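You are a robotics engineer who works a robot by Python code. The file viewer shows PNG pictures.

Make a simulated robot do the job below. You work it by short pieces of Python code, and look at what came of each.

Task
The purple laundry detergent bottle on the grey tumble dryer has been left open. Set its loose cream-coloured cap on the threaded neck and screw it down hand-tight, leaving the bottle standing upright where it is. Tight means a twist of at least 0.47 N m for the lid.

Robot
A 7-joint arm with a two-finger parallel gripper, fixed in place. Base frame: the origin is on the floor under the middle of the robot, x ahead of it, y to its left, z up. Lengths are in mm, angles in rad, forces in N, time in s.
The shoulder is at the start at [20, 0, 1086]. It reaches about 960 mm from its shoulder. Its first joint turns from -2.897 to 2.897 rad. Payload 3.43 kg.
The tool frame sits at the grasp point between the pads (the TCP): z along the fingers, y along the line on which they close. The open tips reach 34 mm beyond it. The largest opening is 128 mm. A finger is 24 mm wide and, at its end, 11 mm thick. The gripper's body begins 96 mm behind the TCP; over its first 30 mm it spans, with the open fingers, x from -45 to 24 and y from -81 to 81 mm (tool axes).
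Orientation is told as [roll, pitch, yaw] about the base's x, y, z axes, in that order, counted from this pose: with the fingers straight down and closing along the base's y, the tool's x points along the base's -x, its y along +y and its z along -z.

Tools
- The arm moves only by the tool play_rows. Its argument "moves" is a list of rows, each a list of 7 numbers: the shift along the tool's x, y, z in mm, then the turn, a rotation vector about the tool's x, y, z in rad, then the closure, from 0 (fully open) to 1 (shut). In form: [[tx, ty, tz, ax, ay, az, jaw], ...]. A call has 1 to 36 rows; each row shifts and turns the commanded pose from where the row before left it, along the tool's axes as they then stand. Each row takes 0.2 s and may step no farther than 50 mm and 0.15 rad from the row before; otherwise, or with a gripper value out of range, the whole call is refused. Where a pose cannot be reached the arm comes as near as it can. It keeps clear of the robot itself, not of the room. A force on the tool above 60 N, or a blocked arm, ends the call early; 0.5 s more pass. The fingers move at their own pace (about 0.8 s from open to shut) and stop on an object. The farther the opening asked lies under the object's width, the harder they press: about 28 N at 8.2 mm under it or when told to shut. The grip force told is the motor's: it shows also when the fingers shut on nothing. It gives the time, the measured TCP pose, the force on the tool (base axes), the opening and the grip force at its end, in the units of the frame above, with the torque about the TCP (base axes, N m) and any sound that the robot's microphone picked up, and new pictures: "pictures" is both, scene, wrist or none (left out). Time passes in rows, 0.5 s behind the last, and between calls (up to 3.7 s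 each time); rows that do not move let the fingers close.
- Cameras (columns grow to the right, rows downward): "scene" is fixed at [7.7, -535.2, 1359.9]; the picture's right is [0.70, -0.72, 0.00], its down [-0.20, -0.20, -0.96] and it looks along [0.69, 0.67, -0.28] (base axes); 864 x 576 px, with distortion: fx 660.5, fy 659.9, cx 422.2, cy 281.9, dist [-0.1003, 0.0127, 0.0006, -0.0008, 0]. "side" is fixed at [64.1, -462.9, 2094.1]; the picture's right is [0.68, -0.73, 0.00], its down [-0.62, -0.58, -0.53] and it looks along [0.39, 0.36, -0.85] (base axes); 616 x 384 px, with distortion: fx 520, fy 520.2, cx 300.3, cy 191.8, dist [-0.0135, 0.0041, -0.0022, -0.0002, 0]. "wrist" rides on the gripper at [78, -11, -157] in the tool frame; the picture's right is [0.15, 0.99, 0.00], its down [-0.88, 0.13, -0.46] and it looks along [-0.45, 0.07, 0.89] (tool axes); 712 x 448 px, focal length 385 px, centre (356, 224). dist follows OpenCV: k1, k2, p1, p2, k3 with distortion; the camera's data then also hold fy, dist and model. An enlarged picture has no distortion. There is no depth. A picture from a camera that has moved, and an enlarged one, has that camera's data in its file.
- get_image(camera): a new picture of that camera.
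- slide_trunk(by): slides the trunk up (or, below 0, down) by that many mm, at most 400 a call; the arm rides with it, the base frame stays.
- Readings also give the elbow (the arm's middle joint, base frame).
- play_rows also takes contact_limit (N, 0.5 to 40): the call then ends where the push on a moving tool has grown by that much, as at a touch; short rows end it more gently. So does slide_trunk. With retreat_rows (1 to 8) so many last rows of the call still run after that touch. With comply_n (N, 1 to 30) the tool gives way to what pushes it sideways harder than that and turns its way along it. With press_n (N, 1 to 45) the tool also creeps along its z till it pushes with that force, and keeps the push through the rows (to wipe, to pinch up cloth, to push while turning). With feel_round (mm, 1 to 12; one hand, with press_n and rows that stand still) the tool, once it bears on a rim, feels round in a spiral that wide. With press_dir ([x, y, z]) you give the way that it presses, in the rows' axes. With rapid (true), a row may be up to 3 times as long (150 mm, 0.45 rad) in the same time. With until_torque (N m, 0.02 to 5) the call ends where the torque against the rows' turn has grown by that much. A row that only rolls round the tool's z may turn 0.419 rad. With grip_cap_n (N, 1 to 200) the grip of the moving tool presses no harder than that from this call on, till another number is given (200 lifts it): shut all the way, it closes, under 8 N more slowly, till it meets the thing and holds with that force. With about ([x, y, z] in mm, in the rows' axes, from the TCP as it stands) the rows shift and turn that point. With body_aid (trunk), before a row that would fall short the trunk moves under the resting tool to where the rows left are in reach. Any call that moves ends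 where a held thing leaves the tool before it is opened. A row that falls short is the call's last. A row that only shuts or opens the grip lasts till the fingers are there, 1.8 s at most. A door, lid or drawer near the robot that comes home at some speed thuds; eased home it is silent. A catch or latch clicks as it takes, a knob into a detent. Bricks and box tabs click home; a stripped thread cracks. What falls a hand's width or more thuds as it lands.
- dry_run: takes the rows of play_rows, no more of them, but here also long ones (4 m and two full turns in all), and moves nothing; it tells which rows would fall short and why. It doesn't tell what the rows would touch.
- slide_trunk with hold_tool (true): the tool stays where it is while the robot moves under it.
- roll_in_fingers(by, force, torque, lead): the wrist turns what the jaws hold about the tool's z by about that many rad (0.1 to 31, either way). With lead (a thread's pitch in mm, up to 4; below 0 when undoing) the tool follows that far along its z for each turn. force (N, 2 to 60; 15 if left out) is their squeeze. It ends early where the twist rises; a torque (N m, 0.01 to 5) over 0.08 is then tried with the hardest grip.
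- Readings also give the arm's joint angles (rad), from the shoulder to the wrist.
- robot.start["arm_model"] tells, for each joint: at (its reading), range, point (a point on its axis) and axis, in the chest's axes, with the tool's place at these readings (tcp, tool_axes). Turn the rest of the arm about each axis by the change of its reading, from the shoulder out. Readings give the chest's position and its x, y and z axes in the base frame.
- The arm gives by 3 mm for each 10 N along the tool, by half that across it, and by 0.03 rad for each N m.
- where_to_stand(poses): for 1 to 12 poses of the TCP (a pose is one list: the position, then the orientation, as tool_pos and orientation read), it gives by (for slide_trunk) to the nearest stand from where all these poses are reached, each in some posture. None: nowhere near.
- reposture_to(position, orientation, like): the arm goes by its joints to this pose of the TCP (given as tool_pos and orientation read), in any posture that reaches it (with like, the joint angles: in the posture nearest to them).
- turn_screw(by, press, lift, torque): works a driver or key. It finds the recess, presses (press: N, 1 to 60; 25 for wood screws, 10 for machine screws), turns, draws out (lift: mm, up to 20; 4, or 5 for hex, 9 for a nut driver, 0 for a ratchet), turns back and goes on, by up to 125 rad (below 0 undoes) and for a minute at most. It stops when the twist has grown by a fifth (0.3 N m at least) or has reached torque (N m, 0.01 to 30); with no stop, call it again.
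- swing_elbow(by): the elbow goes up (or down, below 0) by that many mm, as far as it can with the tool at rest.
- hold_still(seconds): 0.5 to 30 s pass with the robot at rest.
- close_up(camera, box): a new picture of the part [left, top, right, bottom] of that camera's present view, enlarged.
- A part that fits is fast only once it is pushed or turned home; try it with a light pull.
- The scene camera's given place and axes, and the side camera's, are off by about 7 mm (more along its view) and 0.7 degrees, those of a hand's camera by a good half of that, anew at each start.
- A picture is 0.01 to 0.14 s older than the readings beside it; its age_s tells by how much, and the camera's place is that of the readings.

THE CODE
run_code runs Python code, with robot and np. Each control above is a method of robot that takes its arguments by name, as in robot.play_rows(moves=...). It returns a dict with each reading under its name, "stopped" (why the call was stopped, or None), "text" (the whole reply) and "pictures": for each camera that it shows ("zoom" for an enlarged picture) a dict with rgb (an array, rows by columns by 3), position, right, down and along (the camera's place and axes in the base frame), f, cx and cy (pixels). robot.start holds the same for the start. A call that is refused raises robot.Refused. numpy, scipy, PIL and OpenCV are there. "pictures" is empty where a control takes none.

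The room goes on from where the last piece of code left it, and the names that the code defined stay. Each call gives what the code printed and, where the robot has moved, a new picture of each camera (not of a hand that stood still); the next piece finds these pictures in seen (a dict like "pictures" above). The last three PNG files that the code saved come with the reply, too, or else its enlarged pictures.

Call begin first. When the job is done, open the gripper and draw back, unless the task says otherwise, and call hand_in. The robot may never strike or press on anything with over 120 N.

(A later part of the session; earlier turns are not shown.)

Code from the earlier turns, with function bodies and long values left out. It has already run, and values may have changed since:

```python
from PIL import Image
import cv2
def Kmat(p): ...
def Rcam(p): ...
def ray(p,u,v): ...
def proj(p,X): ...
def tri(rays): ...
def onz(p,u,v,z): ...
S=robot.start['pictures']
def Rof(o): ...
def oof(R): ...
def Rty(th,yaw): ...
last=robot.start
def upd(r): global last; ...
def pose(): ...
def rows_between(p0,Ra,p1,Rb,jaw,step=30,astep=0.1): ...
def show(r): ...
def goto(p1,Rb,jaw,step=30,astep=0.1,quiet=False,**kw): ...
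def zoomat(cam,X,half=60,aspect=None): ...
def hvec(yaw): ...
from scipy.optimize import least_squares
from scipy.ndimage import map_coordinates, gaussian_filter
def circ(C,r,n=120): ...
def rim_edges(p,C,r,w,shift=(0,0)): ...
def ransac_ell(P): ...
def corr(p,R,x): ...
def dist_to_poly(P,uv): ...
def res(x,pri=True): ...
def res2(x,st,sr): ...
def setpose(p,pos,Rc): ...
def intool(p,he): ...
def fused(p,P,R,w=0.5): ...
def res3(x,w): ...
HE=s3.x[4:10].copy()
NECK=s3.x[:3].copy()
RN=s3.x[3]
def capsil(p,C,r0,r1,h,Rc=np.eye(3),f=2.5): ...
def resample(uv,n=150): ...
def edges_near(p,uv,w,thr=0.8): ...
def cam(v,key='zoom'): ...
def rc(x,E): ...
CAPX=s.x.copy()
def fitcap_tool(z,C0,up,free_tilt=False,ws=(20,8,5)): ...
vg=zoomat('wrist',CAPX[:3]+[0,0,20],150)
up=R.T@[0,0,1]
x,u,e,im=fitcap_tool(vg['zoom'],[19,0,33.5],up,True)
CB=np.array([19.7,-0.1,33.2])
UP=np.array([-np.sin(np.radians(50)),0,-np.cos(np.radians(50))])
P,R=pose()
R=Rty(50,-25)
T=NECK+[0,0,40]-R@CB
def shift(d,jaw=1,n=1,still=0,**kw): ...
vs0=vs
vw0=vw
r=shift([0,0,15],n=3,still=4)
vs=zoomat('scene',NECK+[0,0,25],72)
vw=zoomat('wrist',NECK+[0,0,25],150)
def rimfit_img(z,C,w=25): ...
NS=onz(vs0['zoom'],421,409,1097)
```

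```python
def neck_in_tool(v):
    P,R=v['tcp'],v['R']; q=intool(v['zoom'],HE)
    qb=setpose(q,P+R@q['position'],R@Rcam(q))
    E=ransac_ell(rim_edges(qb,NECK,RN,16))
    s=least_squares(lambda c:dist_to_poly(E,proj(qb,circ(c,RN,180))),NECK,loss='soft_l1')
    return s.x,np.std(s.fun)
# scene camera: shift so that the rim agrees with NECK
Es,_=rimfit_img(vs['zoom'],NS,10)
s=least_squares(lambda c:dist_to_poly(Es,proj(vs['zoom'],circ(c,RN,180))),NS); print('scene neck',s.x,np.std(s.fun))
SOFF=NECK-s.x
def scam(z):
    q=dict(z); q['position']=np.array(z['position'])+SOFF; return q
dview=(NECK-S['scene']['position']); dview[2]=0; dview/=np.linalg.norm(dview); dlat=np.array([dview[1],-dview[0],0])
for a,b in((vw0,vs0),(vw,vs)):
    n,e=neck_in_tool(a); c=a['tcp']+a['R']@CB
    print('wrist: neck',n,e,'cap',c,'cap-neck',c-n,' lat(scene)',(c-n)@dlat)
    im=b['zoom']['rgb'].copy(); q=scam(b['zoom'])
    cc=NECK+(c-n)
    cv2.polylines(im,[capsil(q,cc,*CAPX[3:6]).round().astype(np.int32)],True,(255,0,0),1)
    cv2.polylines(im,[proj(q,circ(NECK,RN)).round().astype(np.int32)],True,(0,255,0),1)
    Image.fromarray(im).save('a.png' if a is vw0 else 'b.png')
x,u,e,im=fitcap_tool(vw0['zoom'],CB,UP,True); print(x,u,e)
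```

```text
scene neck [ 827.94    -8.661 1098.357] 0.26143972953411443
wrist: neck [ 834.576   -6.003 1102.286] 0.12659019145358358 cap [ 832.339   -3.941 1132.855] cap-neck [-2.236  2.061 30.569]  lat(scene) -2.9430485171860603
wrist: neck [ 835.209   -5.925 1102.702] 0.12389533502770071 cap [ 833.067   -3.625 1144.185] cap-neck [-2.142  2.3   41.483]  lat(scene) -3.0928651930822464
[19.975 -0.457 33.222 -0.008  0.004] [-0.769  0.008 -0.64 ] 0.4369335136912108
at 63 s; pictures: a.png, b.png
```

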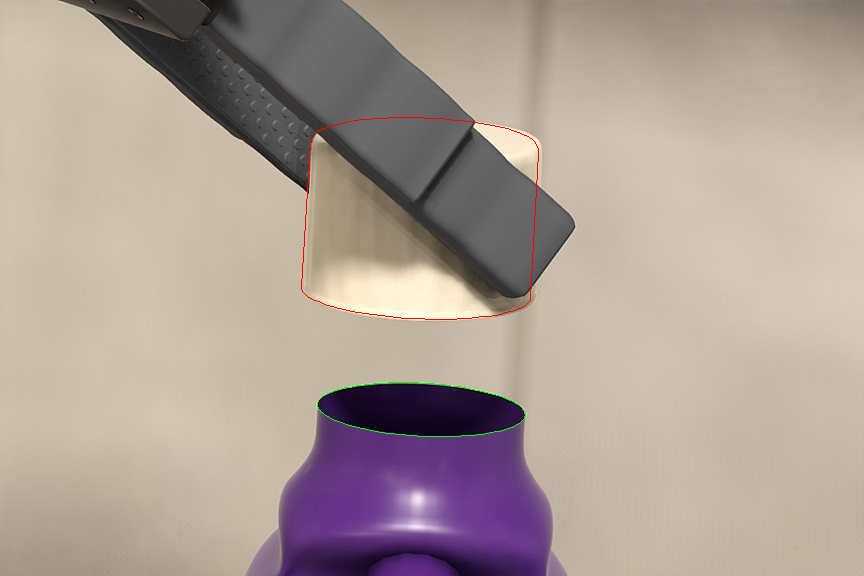

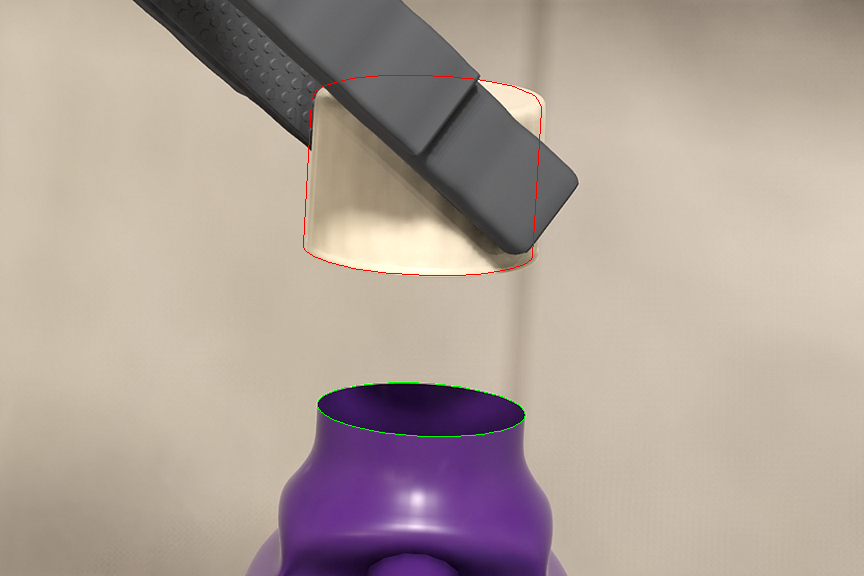

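```python
CB=CB+1.0*np.array([-np.cos(np.radians(50)),0,np.sin(np.radians(50))])
shift([-50,20,15],n=5)
r=upd(robot.slide_trunk(by=80,hold_tool=True)); show(r); print(r['elbow'])
r=upd(robot.swing_elbow(by=150)); print(r['text'])
def arc_rows(p0,Ra,seq):
    rows=[]
    for P,R in seq:
        rows+=rows_between(p0,Ra,P,R,1,50,0.15); p0,Ra=P,R
    return rows
p0,Ra=pose()
seq=[(NECK+[0,0,25]-Rty(50,y)@CB,Rty(50,y)) for y in (-25,-33,-40,-32,-24,-16,-8,0,8,16,24,32,40)]
print(robot.dry_run(moves=arc_rows(p0,Ra,seq))['text'])
```

```text
{'time_s': 64.4, 'stopped': None, 'tool_pos': [770.6, 24.0, 1194.8], 'orientation': [-0.011, -0.871, -0.432], 'ft_force': [0.5, -0.7, 0.9], 'torque': [0.02, 0.01, 0.0], 'gripper_width': 56.8, 'finger_force': 27.0, 'joint angles': [-0.735, 0.887, -1.239, 1.073, 0.62, 0.798, 0.262]}
{'time_s': 66.1, 'stopped': None, 'tool_pos': [772.1, 22.9, 1194.0], 'orientation': [-0.011, -0.871, -0.432], 'ft_force': [-0.6, 0.9, 0.0], 'torque': [-0.01, 0.0, 0.01], 'gripper_width': 56.8, 'finger_force': 26.9, 'joint angles': [-0.78, 0.944, -1.197, 1.248, 0.681, 0.616, 0.225]}
[257.4, 186.8, 1366.5]
time_s: 68.2
tool_pos: [772.5, 23.1, 1196.4]
orientation: [-0.008, -0.873, -0.432]
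ft_force: [-0.2, 0.8, 1.0]
torque: [-0.05, -0.02, -0.02]
gripper_width: 56.8
finger_force: 26.5
joint angles: [-0.265, 0.644, -0.138, 1.25, -0.703, 0.621, 1.073]
elbow: [255.8, 59.7, 1430.3]
out of reach, approached as far as the arm can: row 1
trunk travel left (down, up): [-230.0, 94.0]
chest position: [0.3, 0.2, 1165.4]
chest axes: [[1.0, 0.0, 0.0], [0.0, 1.0, -0.0001], [0.0, 0.0001, 1.0]]
every row is in reach
at 68 s; pictures: scene, wrist, side
```

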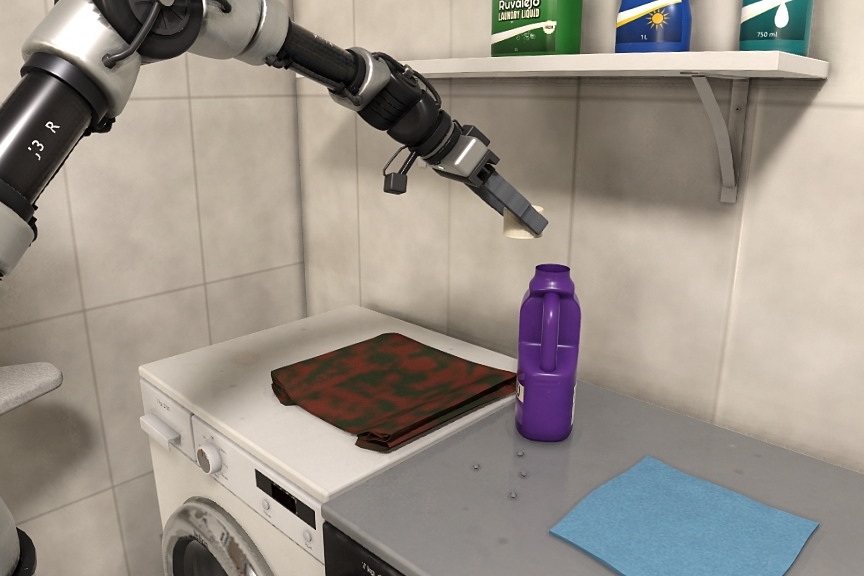

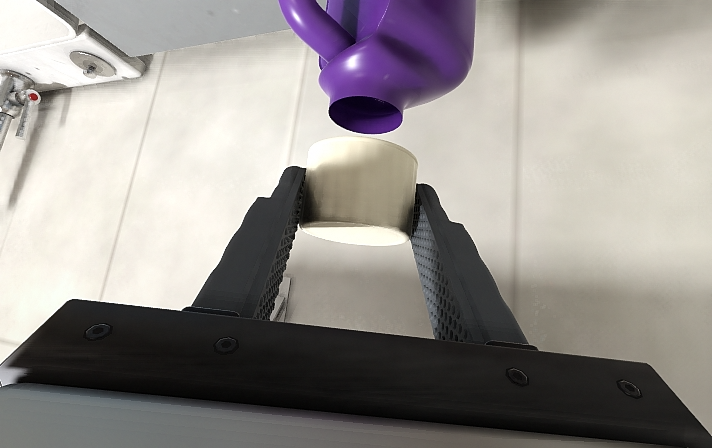

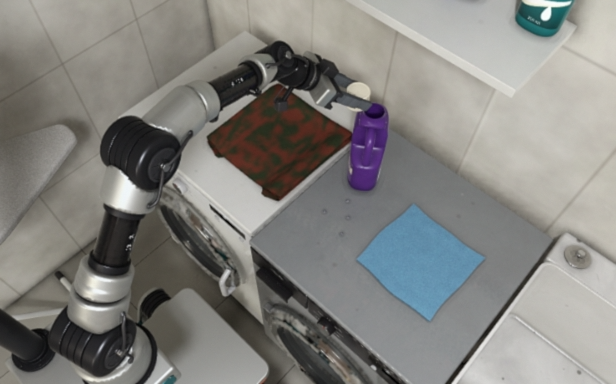

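```python
def turn(deg,jaw=1,step=3.0,about=None,drop=0,still=0,**kw):
    n=int(np.ceil(abs(deg)/step)); about=CB if about is None else about
    rows=[[*map(float,-UP*drop/n),*map(float,UP*np.radians(deg)/n),jaw]]*n+[[0,0,0,0,0,0,jaw]]*still
    r=upd(robot.play_rows(moves=rows,about=[float(a) for a in about],**kw)); show(r); return r
def measure(label=''):
    v=zoomat('wrist',NECK+[0,0,15],150)
    n,e=neck_in_tool(v); c=v['tcp']+v['R']@CB
    print(label,'neck',n,round(e,2),'cap',c,'cap-neck',c-n,'up',v['R']@UP); return c-n,v
R=Rty(50,-30)
goto(NECK+[0,0,48]-R@CB,R,1,step=8,astep=0.03)
upd(robot.hold_still(seconds=0.7)); d,v=measure('-30')
for k in range(4):
    turn(15 if k<4 else -15,still=3); d,v=measure(k)
```

```text
{'time_s': 70.1, 'stopped': None, 'tool_pos': [820.6, 3.5, 1184.7], 'orientation': [-0.003, -0.876, -0.522], 'ft_force': [-0.7, 0.4, 0.9], 'torque': [-0.03, 0.05, 0.0], 'gripper_width': 56.8, 'finger_force': 26.5, 'joint angles': [-0.213, 0.84, -0.124, 0.935, -0.642, 0.75, 1.026]}
-30 neck [ 834.5     -5.038 1102.437] 0.13 cap [ 832.64    -3.501 1148.515] cap-neck [-1.859  1.537 46.078] up [-0.002  0.003  1.   ]
{'time_s': 72.4, 'stopped': None, 'tool_pos': [819.9, -0.7, 1186.1], 'orientation': [0.001, -0.874, -0.265], 'ft_force': [-0.3, -0.2, 0.2], 'torque': [-0.02, 0.0, -0.02], 'gripper_width': 56.8, 'finger_force': 27.2, 'joint angles': [-0.059, 0.74, 0.037, 1.107, -0.59, 0.52, 0.738]}
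0 neck [ 834.146   -4.479 1103.353] 0.15 cap [ 833.219   -4.383 1149.687] cap-neck [-0.927  0.096 46.333] up [-0.001 -0.     1.   ]
{'time_s': 74.1, 'stopped': None, 'tool_pos': [818.5, -4.7, 1184.1], 'orientation': [-0.004, -0.872, 0.003], 'ft_force': [0.7, -1.0, -0.5], 'torque': [0.02, -0.04, 0.02], 'gripper_width': 56.8, 'finger_force': 26.6, 'joint angles': [0.199, 0.73, 0.344, 1.166, -0.485, 0.428, 0.309]}
1 neck [ 834.39    -5.288 1102.082] 0.17 cap [ 832.246   -4.895 1147.66 ] cap-neck [-2.144  0.393 45.578] up [0.001 0.003 1.   ]
{'time_s': 75.8, 'stopped': None, 'tool_pos': [820.6, -8.9, 1185.1], 'orientation': [0.008, -0.876, 0.256], 'ft_force': [0.1, 0.1, -0.3], 'torque': [0.0, -0.01, 0.01], 'gripper_width': 56.8, 'finger_force': 27.5, 'joint angles': [0.456, 0.843, 0.714, 1.098, -0.387, 0.499, -0.166]}
2 neck [ 834.319   -5.47  1102.751] 0.12 cap [ 833.995   -5.216 1148.715] cap-neck [-0.324  0.254 45.963] up [-0.002 -0.006  1.   ]
{'time_s': 77.5, 'stopped': None, 'tool_pos': [822.0, -10.3, 1185.8], 'orientation': [0.0, -0.874, 0.524], 'ft_force': [-0.3, -0.3, 0.6], 'torque': [0.03, 0.01, -0.02], 'gripper_width': 56.8, 'finger_force': 26.2, 'joint angles': [0.546, 1.004, 0.955, 0.916, -0.333, 0.717, -0.571]}
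3 neck [ 834.967   -3.821 1103.087] 0.11 cap [ 834.014   -3.473 1149.387] cap-neck [-0.952  0.349 46.3  ] up [-0.001 -0.001  1.   ]
at 78 s; pictures: scene, wrist, side, 123_zoom.png, 126_zoom.png, 129_zoom.png
```

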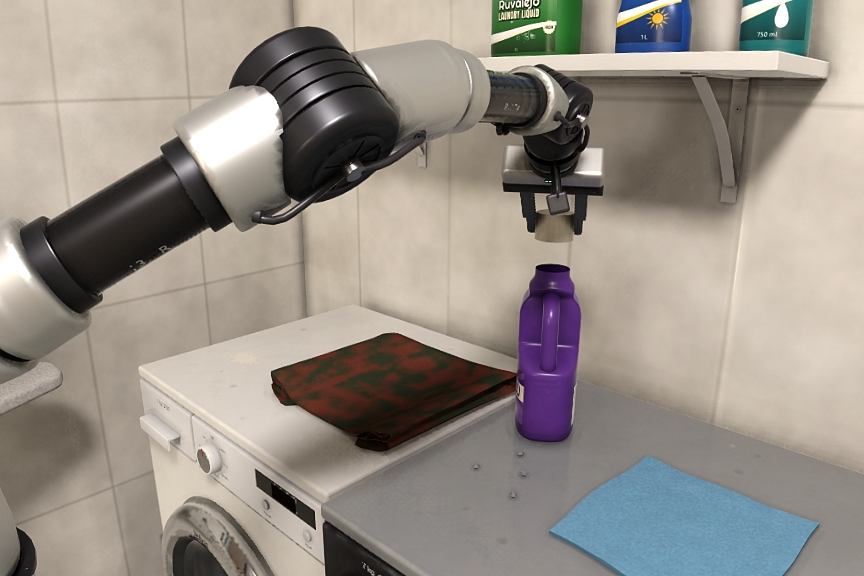

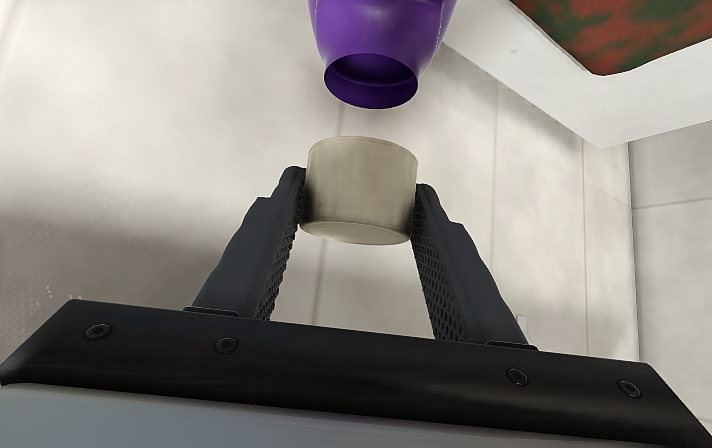

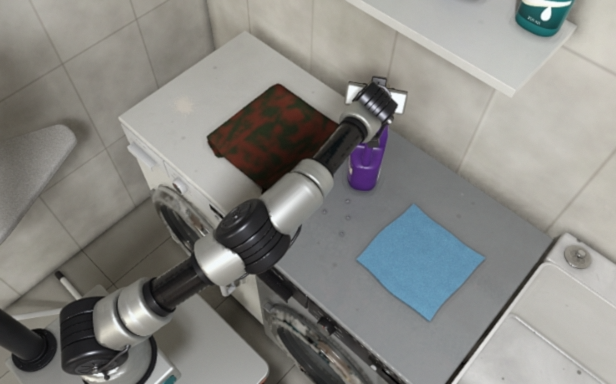

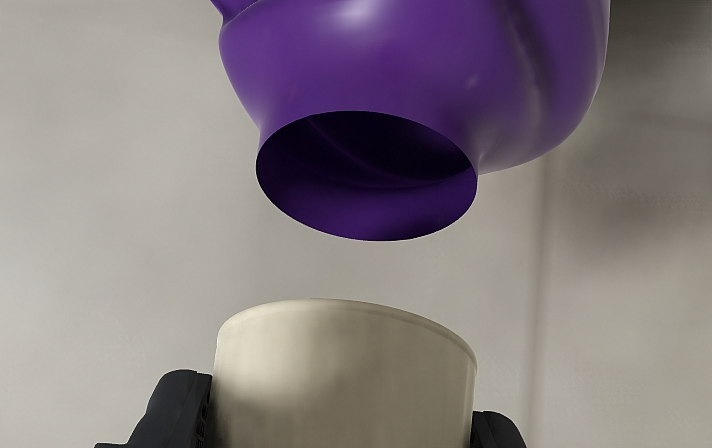

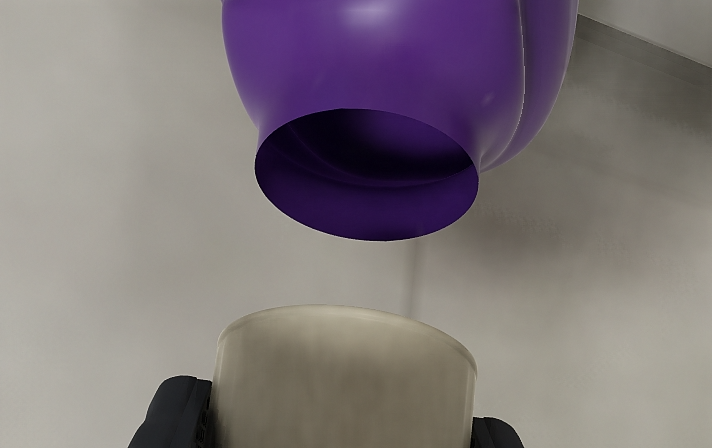

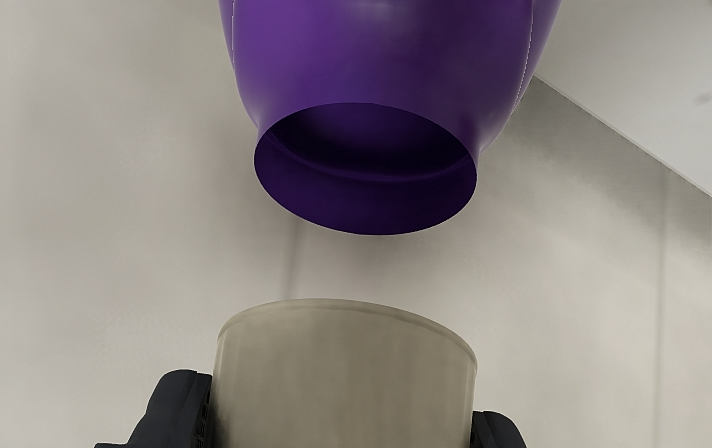

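```python
shift([0.9,-0.3,-9],n=4,still=3,contact_limit=3)
d,v=measure('a')
if np.hypot(*d[:2])>0.5:
    shift([-d[0],-d[1],0],n=1,still=3); d,v=measure('b')
vs=zoomat('scene',NECK+[0,0,25],72)
im=vs['zoom']['rgb'].copy(); q=scam(vs['zoom'])
cv2.polylines(im,[capsil(q,NECK+[0,0,d[2]],*CAPX[3:6]).round().astype(np.int32)],True,(255,0,0),1)
cv2.polylines(im,[proj(q,circ(NECK,RN)).round().astype(np.int32)],True,(0,255,0),1)
Image.fromarray(im).save('a.png')
```

```text
{'time_s': 79.1, 'stopped': None, 'tool_pos': [822.9, -10.9, 1176.2], 'orientation': [0.0, -0.874, 0.524], 'ft_force': [-0.1, -0.1, 0.2], 'torque': [0.0, 0.01, 0.0], 'gripper_width': 56.8, 'finger_force': 26.9, 'joint angles': [0.55, 1.012, 0.951, 0.932, -0.335, 0.698, -0.574]}
a neck [ 835.266   -4.309 1103.101] 0.14 cap [ 834.914   -4.073 1139.787] cap-neck [-0.352  0.236 36.686] up [-0.001 -0.001  1.   ]
at 79 s; pictures: scene, wrist, side, a.png
```

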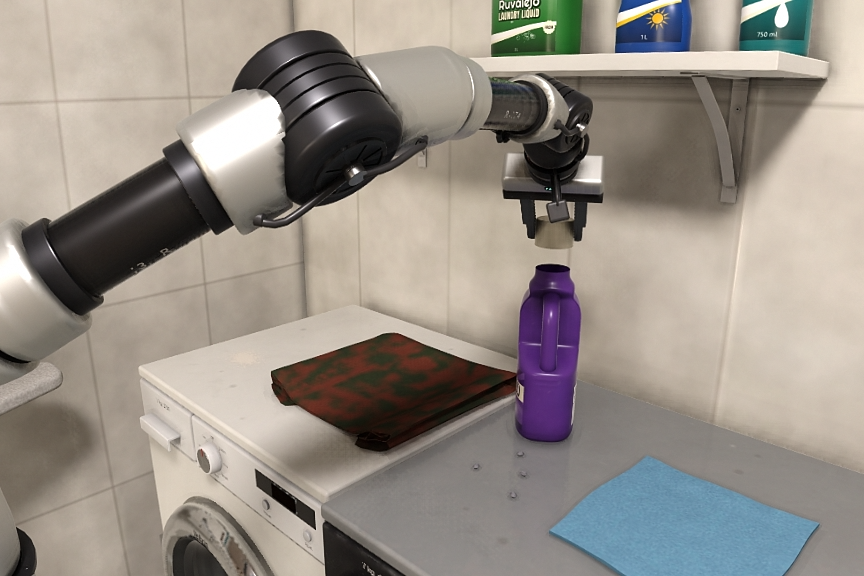

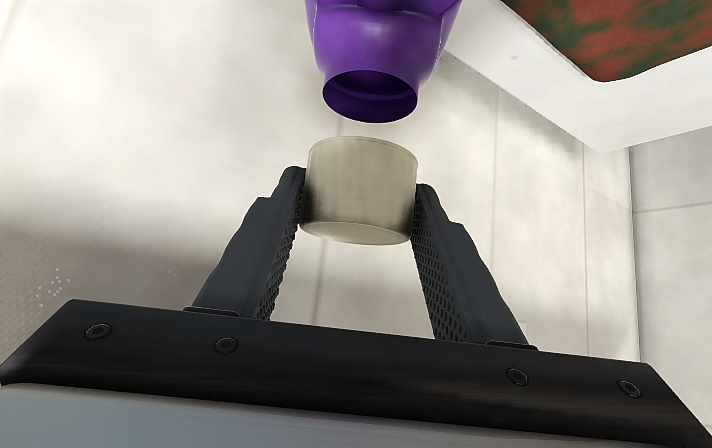

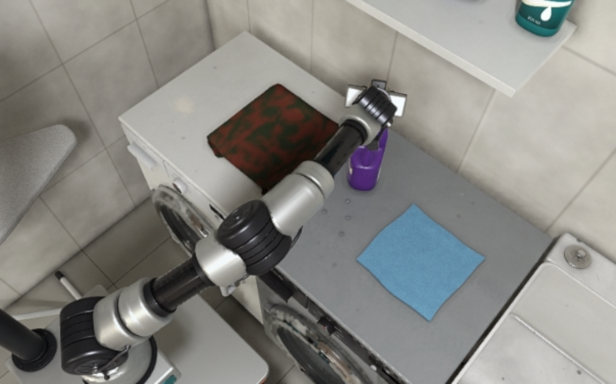

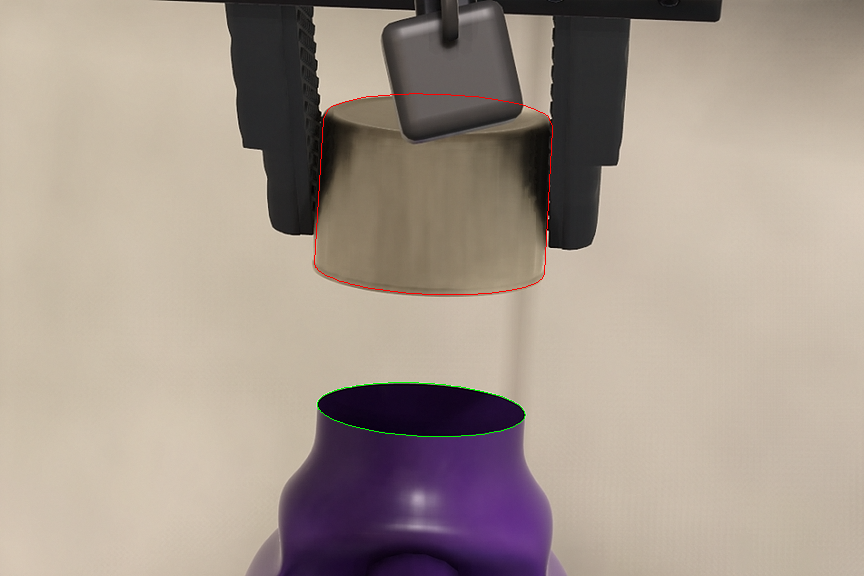

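```python
r=shift([0.3,-0.2,-30],n=30,contact_limit=4)
print(r['text'])
r=upd(robot.hold_still(seconds=1)); show(r)
d,v=measure('a')
vs=zoomat('scene',NECK+[0,0,25],72)
```

```text
{'time_s': 85.5, 'stopped': None, 'tool_pos': [821.4, -11.2, 1146.3], 'orientation': [0.0, -0.874, 0.524], 'ft_force': [-0.2, 0.4, 0.2], 'torque': [-0.02, -0.02, 0.02], 'gripper_width': 56.7, 'finger_force': 26.6, 'joint angles': [0.567, 1.035, 0.942, 0.99, -0.337, 0.632, -0.588]}
time_s: 85.5
tool_pos: [821.4, -11.2, 1146.3]
orientation: [0.0, -0.874, 0.524]
ft_force: [-0.2, 0.4, 0.2]
torque: [-0.02, -0.02, 0.02]
gripper_width: 56.7
finger_force: 26.6
joint angles: [0.567, 1.035, 0.942, 0.99, -0.337, 0.632, -0.588]
elbow: [303.3, -147.1, 1329.9]
joints allow a turn about the tool's z of: [4.189, -2.793]
trunk travel left (down, up): [-230.0, 94.0]
chest position: [0.3, 0.1, 1165.4]
chest axes: [[1.0, 0.0, 0.0], [0.0, 1.0, 0.0], [0.0, 0.0, 1.0]]
{'time_s': 86.5, 'stopped': None, 'tool_pos': [821.4, -11.3, 1146.3], 'orientation': [0.0, -0.871, 0.521], 'ft_force': [1.1, -0.5, -0.4], 'torque': [0.0, -0.02, 0.0], 'gripper_width': 56.7, 'finger_force': 27.0, 'joint angles': [0.567, 1.035, 0.942, 0.99, -0.337, 0.632, -0.588]}
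a neck [ 834.214   -4.141 1103.194] 0.18 cap [ 833.34    -4.563 1109.846] cap-neck [-0.874 -0.422  6.652] up [0.001 0.001 1.   ]
at 86 s; pictures: scene, wrist, side, 140_zoom.png, 142_zoom.png
```

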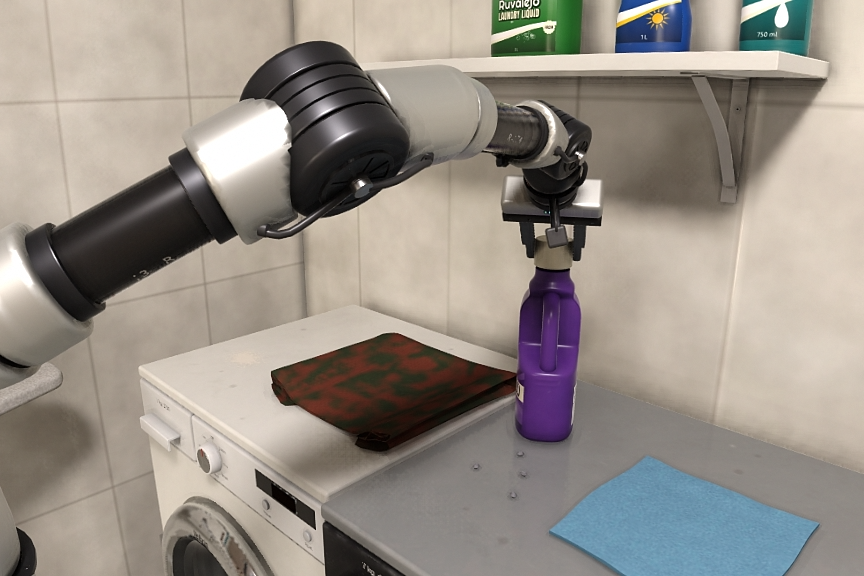

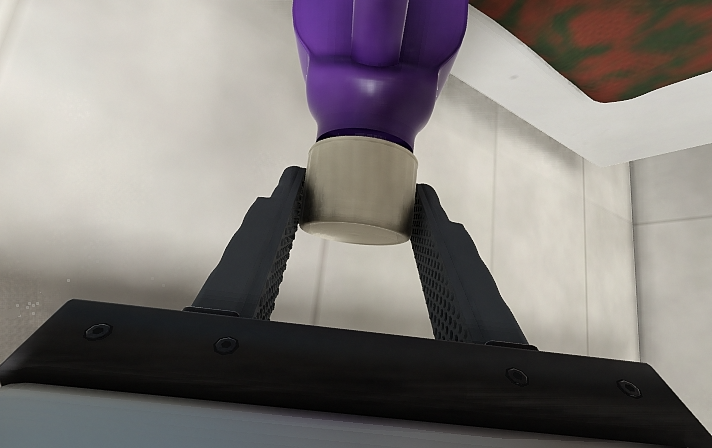

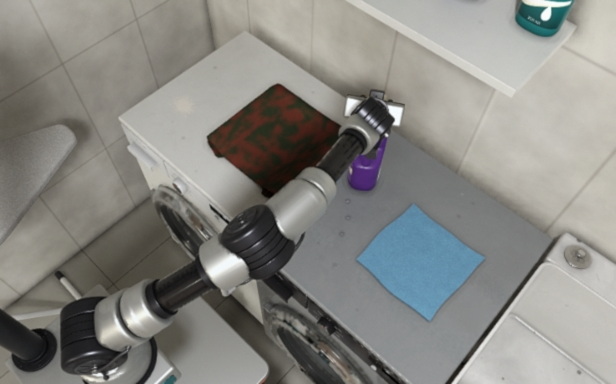

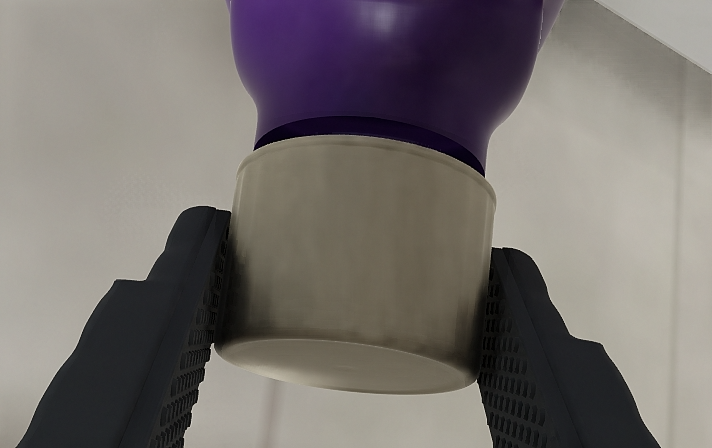

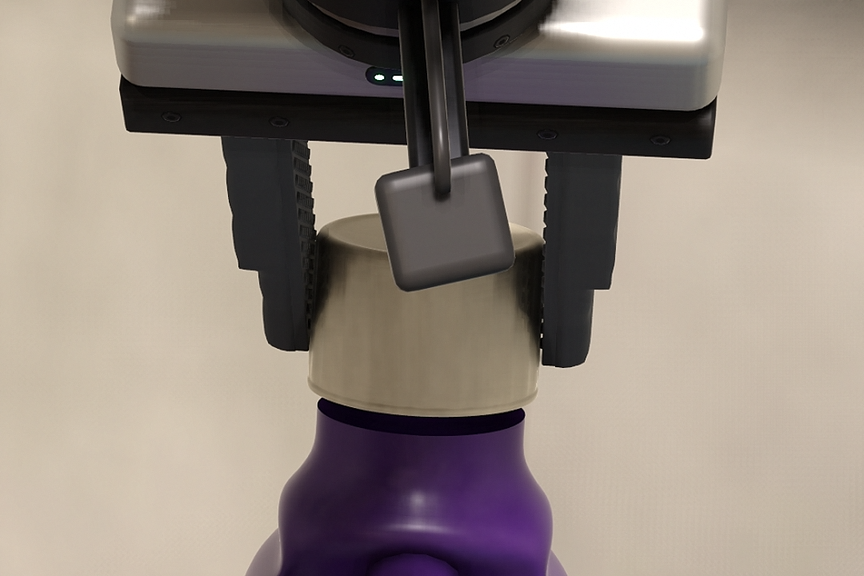

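```python
r=shift([0.6,0.3,0],n=1,still=1)
r=shift([0,0,-14],n=20,contact_limit=4)
print(r['text'])
r=upd(robot.hold_still(seconds=1)); show(r)
P,R=pose(); print('cap',P+R@CB-NECK)
vw=zoomat('wrist',NECK+[0,0,15],150)
vs=zoomat('scene',NECK+[0,0,25],72)
```

```text
{'time_s': 86.9, 'stopped': None, 'tool_pos': [821.4, -11.3, 1146.4], 'orientation': [0.0, -0.872, 0.525], 'ft_force': [-0.1, 0.1, -0.1], 'torque': [0.02, 0.0, 0.02], 'gripper_width': 56.7, 'finger_force': 26.5, 'joint angles': [0.567, 1.035, 0.942, 0.99, -0.337, 0.632, -0.588]}
{'time_s': 91.3, 'stopped': "stopped in row 19: the force on the tool changed by as much as was asked; the commanded pose now lies on the row's line, as far along as the tool got", 'tool_pos': [821.5, -11.1, 1137.8], 'orientation': [-0.002, -0.872, 0.525], 'ft_force': [1.1, -0.3, 1.0], 'torque': [0.0, -0.03, 0.0], 'gripper_width': 56.7, 'finger_force': 26.2, 'joint angles': [0.576, 1.058, 0.967, 0.998, -0.379, 0.618, -0.572]}
time_s: 91.3
tool_pos: [821.5, -11.1, 1137.8]
orientation: [-0.002, -0.872, 0.525]
ft_force: [1.1, -0.3, 1.0]
torque: [0.0, -0.03, 0.0]
gripper_width: 56.7
finger_force: 26.2
joint angles: [0.576, 1.058, 0.967, 0.998, -0.379, 0.618, -0.572]
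elbow: [307.9, -150.7, 1323.7]
joints allow a turn about the tool's z of: [4.189, -2.793]
trunk travel left (down, up): [-230.0, 95.0]
chest position: [1.5, 0.0, 1166.8]
chest axes: [[1.0, 0.0, 0.0], [0.0, 1.0, 0.0], [0.0, 0.0, 1.0]]
stopped in row 19: the force on the tool changed by as much as was asked; the commanded pose now lies on the row's line, as far along as the tool got
{'time_s': 92.3, 'stopped': None, 'tool_pos': [821.8, -11.4, 1137.9], 'orientation': [0.003, -0.873, 0.524], 'ft_force': [-0.5, 0.4, -0.3], 'torque': [0.02, 0.06, 0.01], 'gripper_width': 56.7, 'finger_force': 26.5, 'joint angles': [0.574, 1.059, 0.969, 0.993, -0.379, 0.623, -0.574]}
cap [-0.254 -0.01  -0.668]
at 92 s; pictures: scene, wrist, side, 148_zoom.png, 150_zoom.png
```

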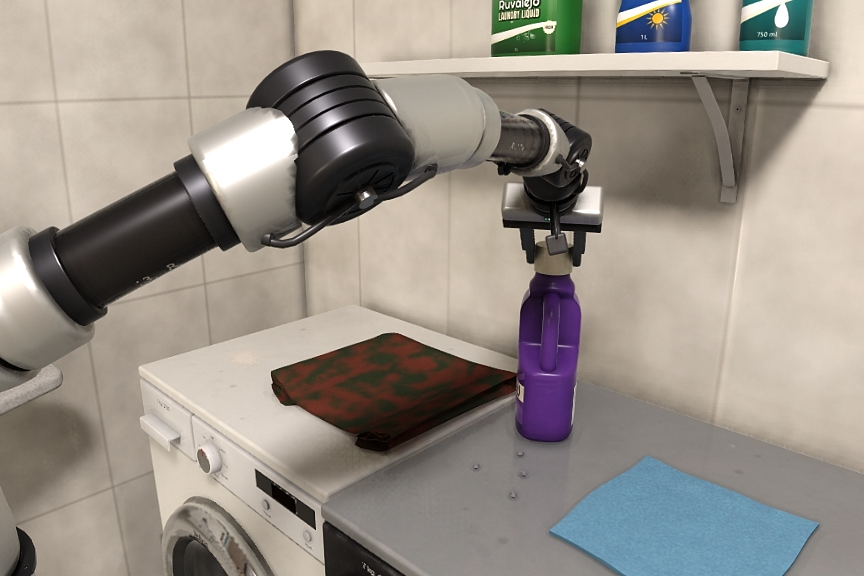

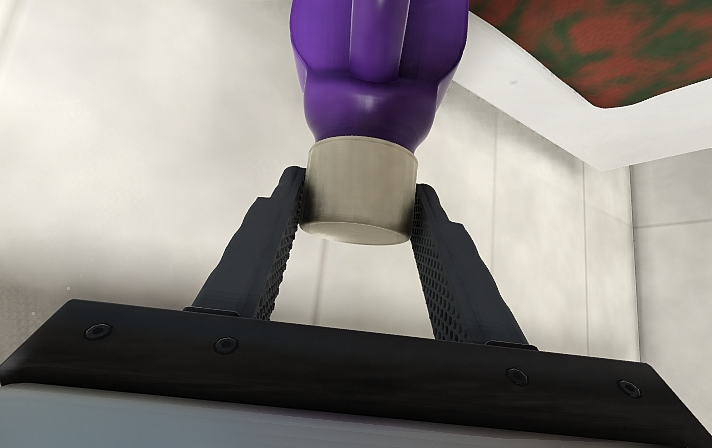

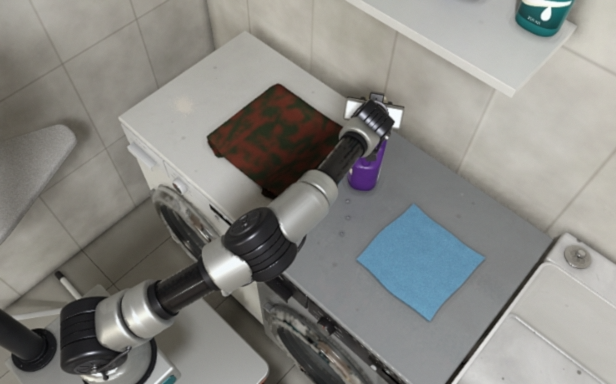

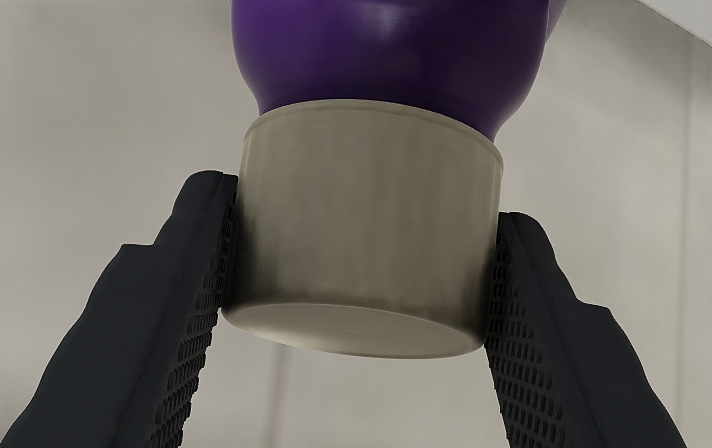

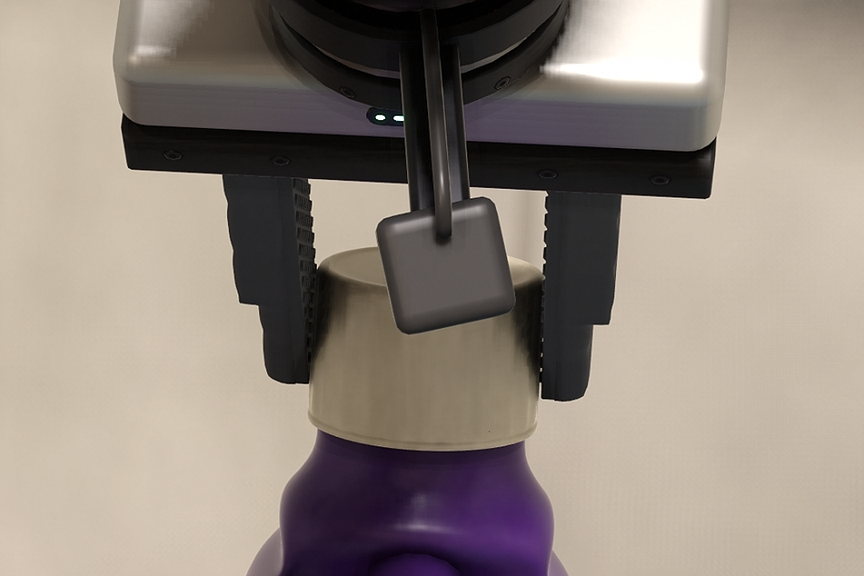

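```python
def twist(r=None):
    r=r or last; P,R=pose()
    F=np.array(r['ft_force']); T=np.array(r['torque'])
    return (T+np.cross((-R@CB)/1000,F))
def state(r=None):
    P,R=pose(); c=P+R@CB-NECK
    print('  cap',c,'yaw %.1f'%np.degrees(last['orientation'][2]),'up',R@UP,'F',last['ft_force'],'T@cap',twist(),'w',last['gripper_width'],last['stopped'])
BOX=[430,230,700,450]
ref=robot.close_up(camera='scene',box=BOX)['pictures']['zoom']
DN=[float(a) for a in -UP]
r=upd(robot.play_rows(moves=[[0,0,0,0,0,0,1]]*5,press_n=6,press_dir=DN)); print(r['text']); state()
r=turn(-60,step=2.5,still=2,press_n=6,press_dir=DN,until_torque=0.25); print(r['text']); state()
now=robot.close_up(camera='scene',box=BOX)['pictures']['zoom']
vw=zoomat('wrist',NECK+[0,0,15],150)
```

```text
time_s: 93.4
tool_pos: [821.5, -11.3, 1137.8]
orientation: [-0.002, -0.875, 0.525]
ft_force: [-1.0, 1.9, 5.2]
mean force: [-0.9, 1.58, 4.79]
torque: [-0.04, 0.12, 0.02]
gripper_width: 56.7
finger_force: 26.5
joint angles: [0.576, 1.059, 0.969, 0.995, -0.377, 0.62, -0.574]
elbow: [309.0, -148.6, 1324.0]
joints allow a turn about the tool's z of: [4.189, -2.793]
trunk travel left (down, up): [-230.0, 95.0]
chest position: [0.1, 0.2, 1165.9]
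chest axes: [[1.0, 0.0, 0.0007], [0.0, 1.0, -0.0002], [-0.0007, 0.0002, 1.0]]
  cap [-0.413 -0.009 -0.74 ] yaw 30.1 up [-0.003 -0.     1.   ] F [-1.0, 1.9, 5.2] T@cap [-0.145  0.146 -0.01 ] w 56.7 None
{'time_s': 98.8, 'stopped': None, 'tool_pos': [822.8, 2.3, 1134.7], 'orientation': [-0.001, -0.876, -0.521], 'ft_force': [-1.2, 0.0, 5.3], 'torque': [0.04, 0.12, 0.1], 'gripper_width': 56.7, 'finger_force': 26.6, 'joint angles': [-0.328, 0.899, -0.367, 1.011, -0.445, 0.611, 1.002]}
time_s: 98.8
tool_pos: [822.8, 2.3, 1134.7]
orientation: [-0.001, -0.876, -0.521]
ft_force: [-1.2, 0.0, 5.3]
mean force: [-2.22, 0.65, 5.37]
torque: [0.04, 0.12, 0.1]
gripper_width: 56.7
finger_force: 26.6
joint angles: [-0.328, 0.899, -0.367, 1.011, -0.445, 0.611, 1.002]
elbow: [311.1, 87.6, 1363.4]
joints allow a turn about the tool's z of: [2.618, -4.189]
trunk travel left (down, up): [-230.0, 95.0]
chest position: [0.3, 0.1, 1165.9]
chest axes: [[1.0, 0.0, 0.0004], [0.0, 1.0, 0.0], [-0.0004, 0.0, 1.0]]
  cap [ 0.795 -0.238 -3.826] yaw -29.9 up [-0.003  0.002  1.   ] F [-1.2, 0.0, 5.3] T@cap [0.077 0.14  0.108] w 56.7 None
at 99 s; pictures: scene, wrist, side, 152_zoom.png, 155_zoom.png, 157_zoom.png
```

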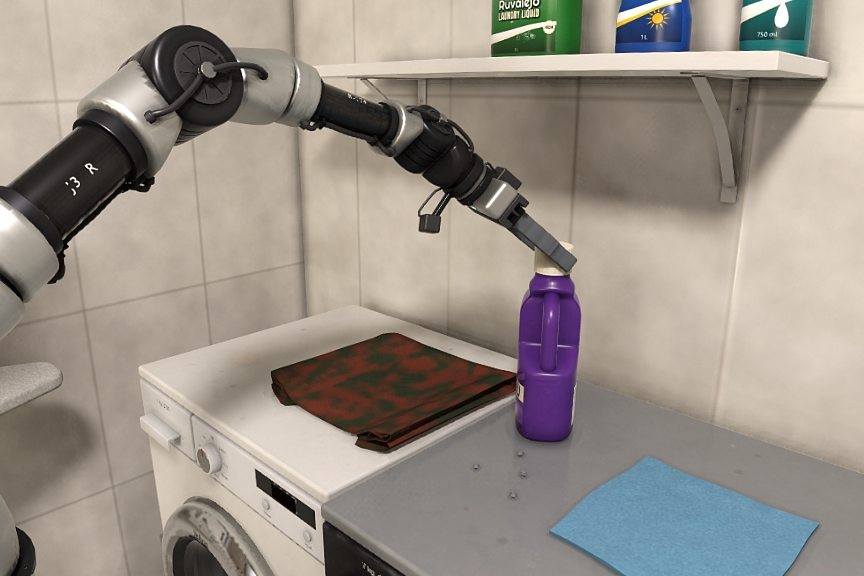

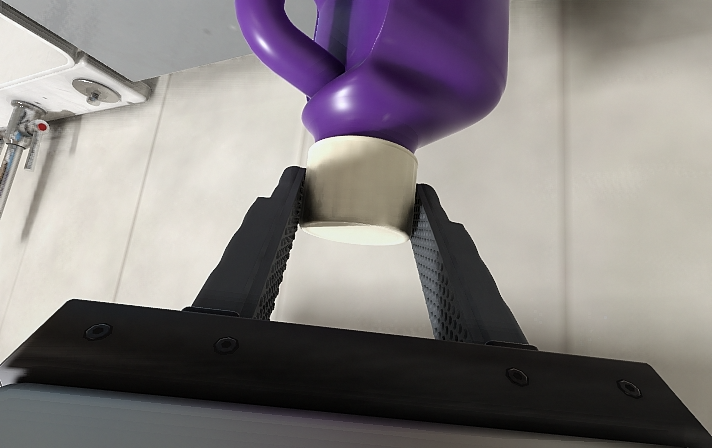

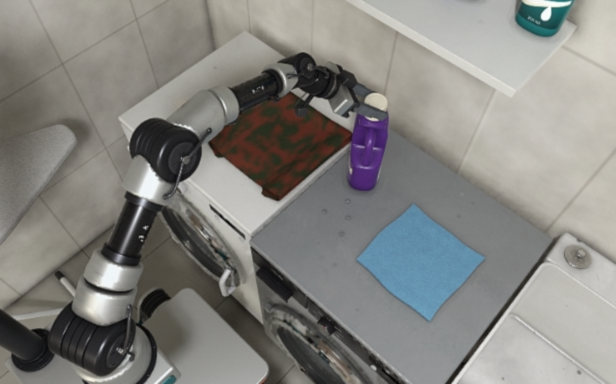

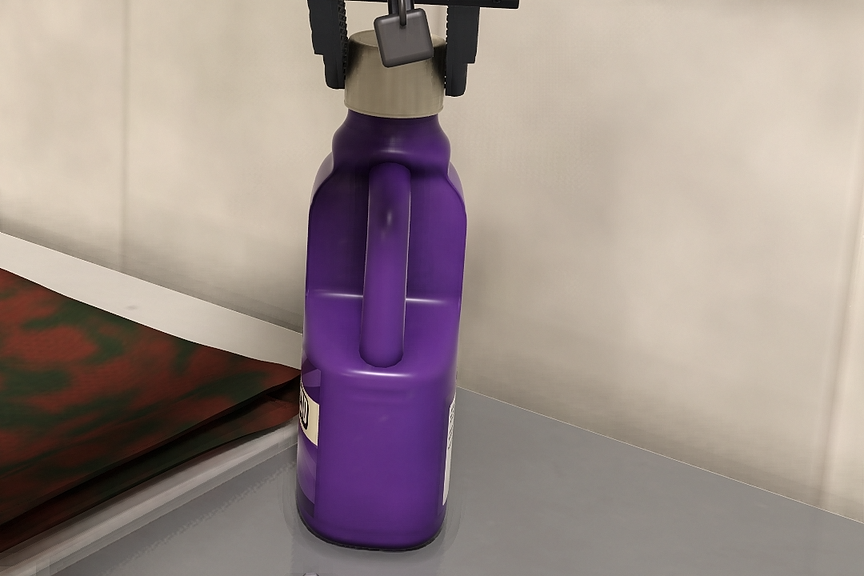

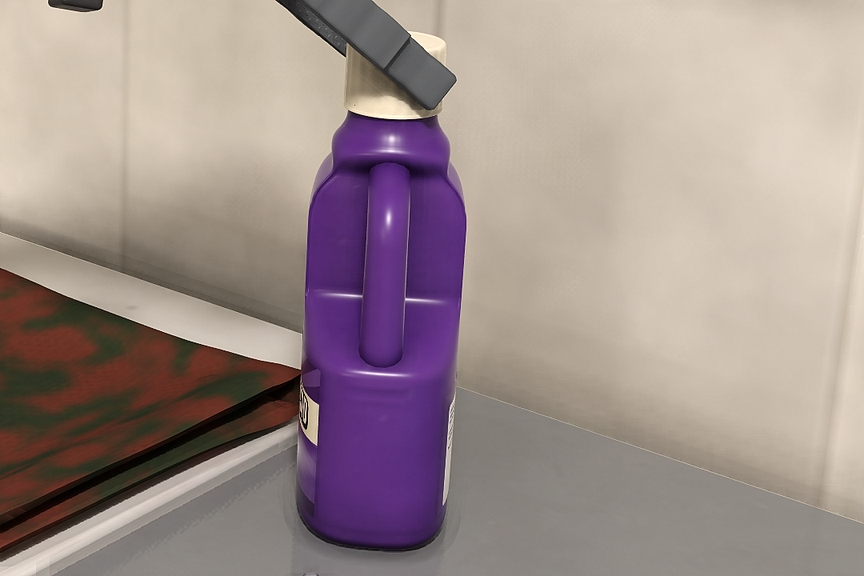

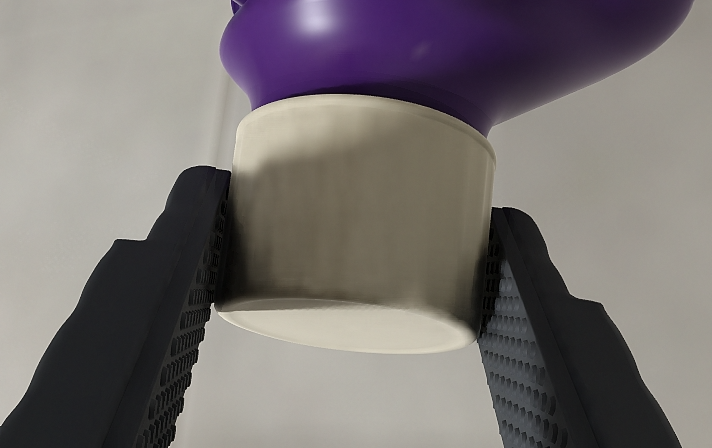

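```python
CBI=np.array([19.7,-0.3,33.2])
def release():
    F=np.array(last.get('mean force',last['ft_force']))
    P,R=pose()
    t=UP*float(np.clip(F[2]*0.2,0,8))
    upd(robot.play_rows(moves=[[*map(float,t/2),0,0,0,1]]*2+[[0,0,0,0,0,0,1]]*2)); state()
    upd(robot.play_rows(moves=[[0,0,0,0,0,0,0.42]]+[[0,0,0,0,0,0,0.42]]*1)); state()
def capfit():
    v=zoomat('wrist',NECK+[0,0,18],150)
    x,u,e,im=fitcap_tool(v['zoom'],CBI,v['R'].T@[0,0,1],ws=(14,7,4))
    x2,u2,e2,im=fitcap_tool(v['zoom'],x[:3],v['R'].T@[0,0,1],True,ws=(5,4))
    print('  cap in tool',x[:3],round(e,2),'free',x2,'world',v['tcp']+v['R']@x[:3]-NECK)
    return x[:3],im
def back(to=30):
    y=np.degrees(last['orientation'][2])
    n=int(np.ceil(abs(to-y)/4))
    upd(robot.play_rows(moves=[[0,0,0,*map(float,UP*np.radians(to-y)/n),0.42]]*n+[[0,0,0,0,0,0,0.42]]*3,about=[float(a) for a in CB])); state()
def centre():
    for k in range(3):
        c,im=capfit(); d=c-CBI
        if abs(d[1])<0.5 and np.linalg.norm(d)<0.9: break
        upd(robot.play_rows(moves=[[*map(float,d),0,0,0,0.42]]+[[0,0,0,0,0,0,0.42]]*3))
    return im
def capheight():
    z=robot.close_up(camera='scene',box=[481,225,625,321])['pictures']['zoom']
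    g=z['rgb'].astype(float); u,v=proj(scam(z),NECK)[0]
    col=g[:,int(u)-20:int(u)+20,1].mean(1); d=np.gradient(gaussian_filter(col,1))
    lo=int(v); i=lo+d[lo:lo+90].argmin(); w=d[i-3:i+4]**2; vv=(w*np.arange(i-3,i+4)).sum()/w.sum()
    zs=np.linspace(-15,5,41); pv=[proj(scam(z),NECK-dview*28.4+[0,0,a])[0][1] for a in zs]
    return float(np.interp(-vv,-np.array(pv),zs)),z
release()
print('height',capheight()[0])
back(30)
im=centre(); Image.fromarray(im).save('a.png')
h,z=capheight(); print('height',h); Image.fromarray(z['rgb']).save('b.png')
```

```text
cap [ 0.795 -0.238 -3.826] yaw -29.9 up [-0.003  0.002  1.   ] F [0.0, 0.4, 3.3] T@cap [0.029 0.14  0.045] w 56.7 None
  cap [ 0.866 -1.759 -4.612] yaw -30.5 up [-0.004  0.002  1.   ] F [0.7, -0.3, 0.0] T@cap [ 0.041  0.005 -0.001] w 73.9 None
height -3.6177208822970814
  cap [ 1.383 -0.974 -4.168] yaw 30.4 up [-0.001  0.001  1.   ] F [-0.2, 0.6, -0.8] T@cap [ 0.024 -0.007 -0.029] w 73.9 None
  cap in tool [18.176  0.727 31.838] 0.24 free [18.29   0.703 31.625 -0.001  0.004] world [ 0.045 -0.795 -2.126]
  cap in tool [20.532  0.34  32.267] 0.25 free [20.631  0.337 32.085  0.     0.003] world [-0.569 -1.35  -3.306]
  cap in tool [18.74  -0.396 34.012] 0.25 free [18.896 -0.434 33.716 -0.001  0.005] world [-0.449 -1.433 -1.853]
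height -3.6604123831884836
at 107 s; pictures: scene, wrist, side, a.png, b.png
```

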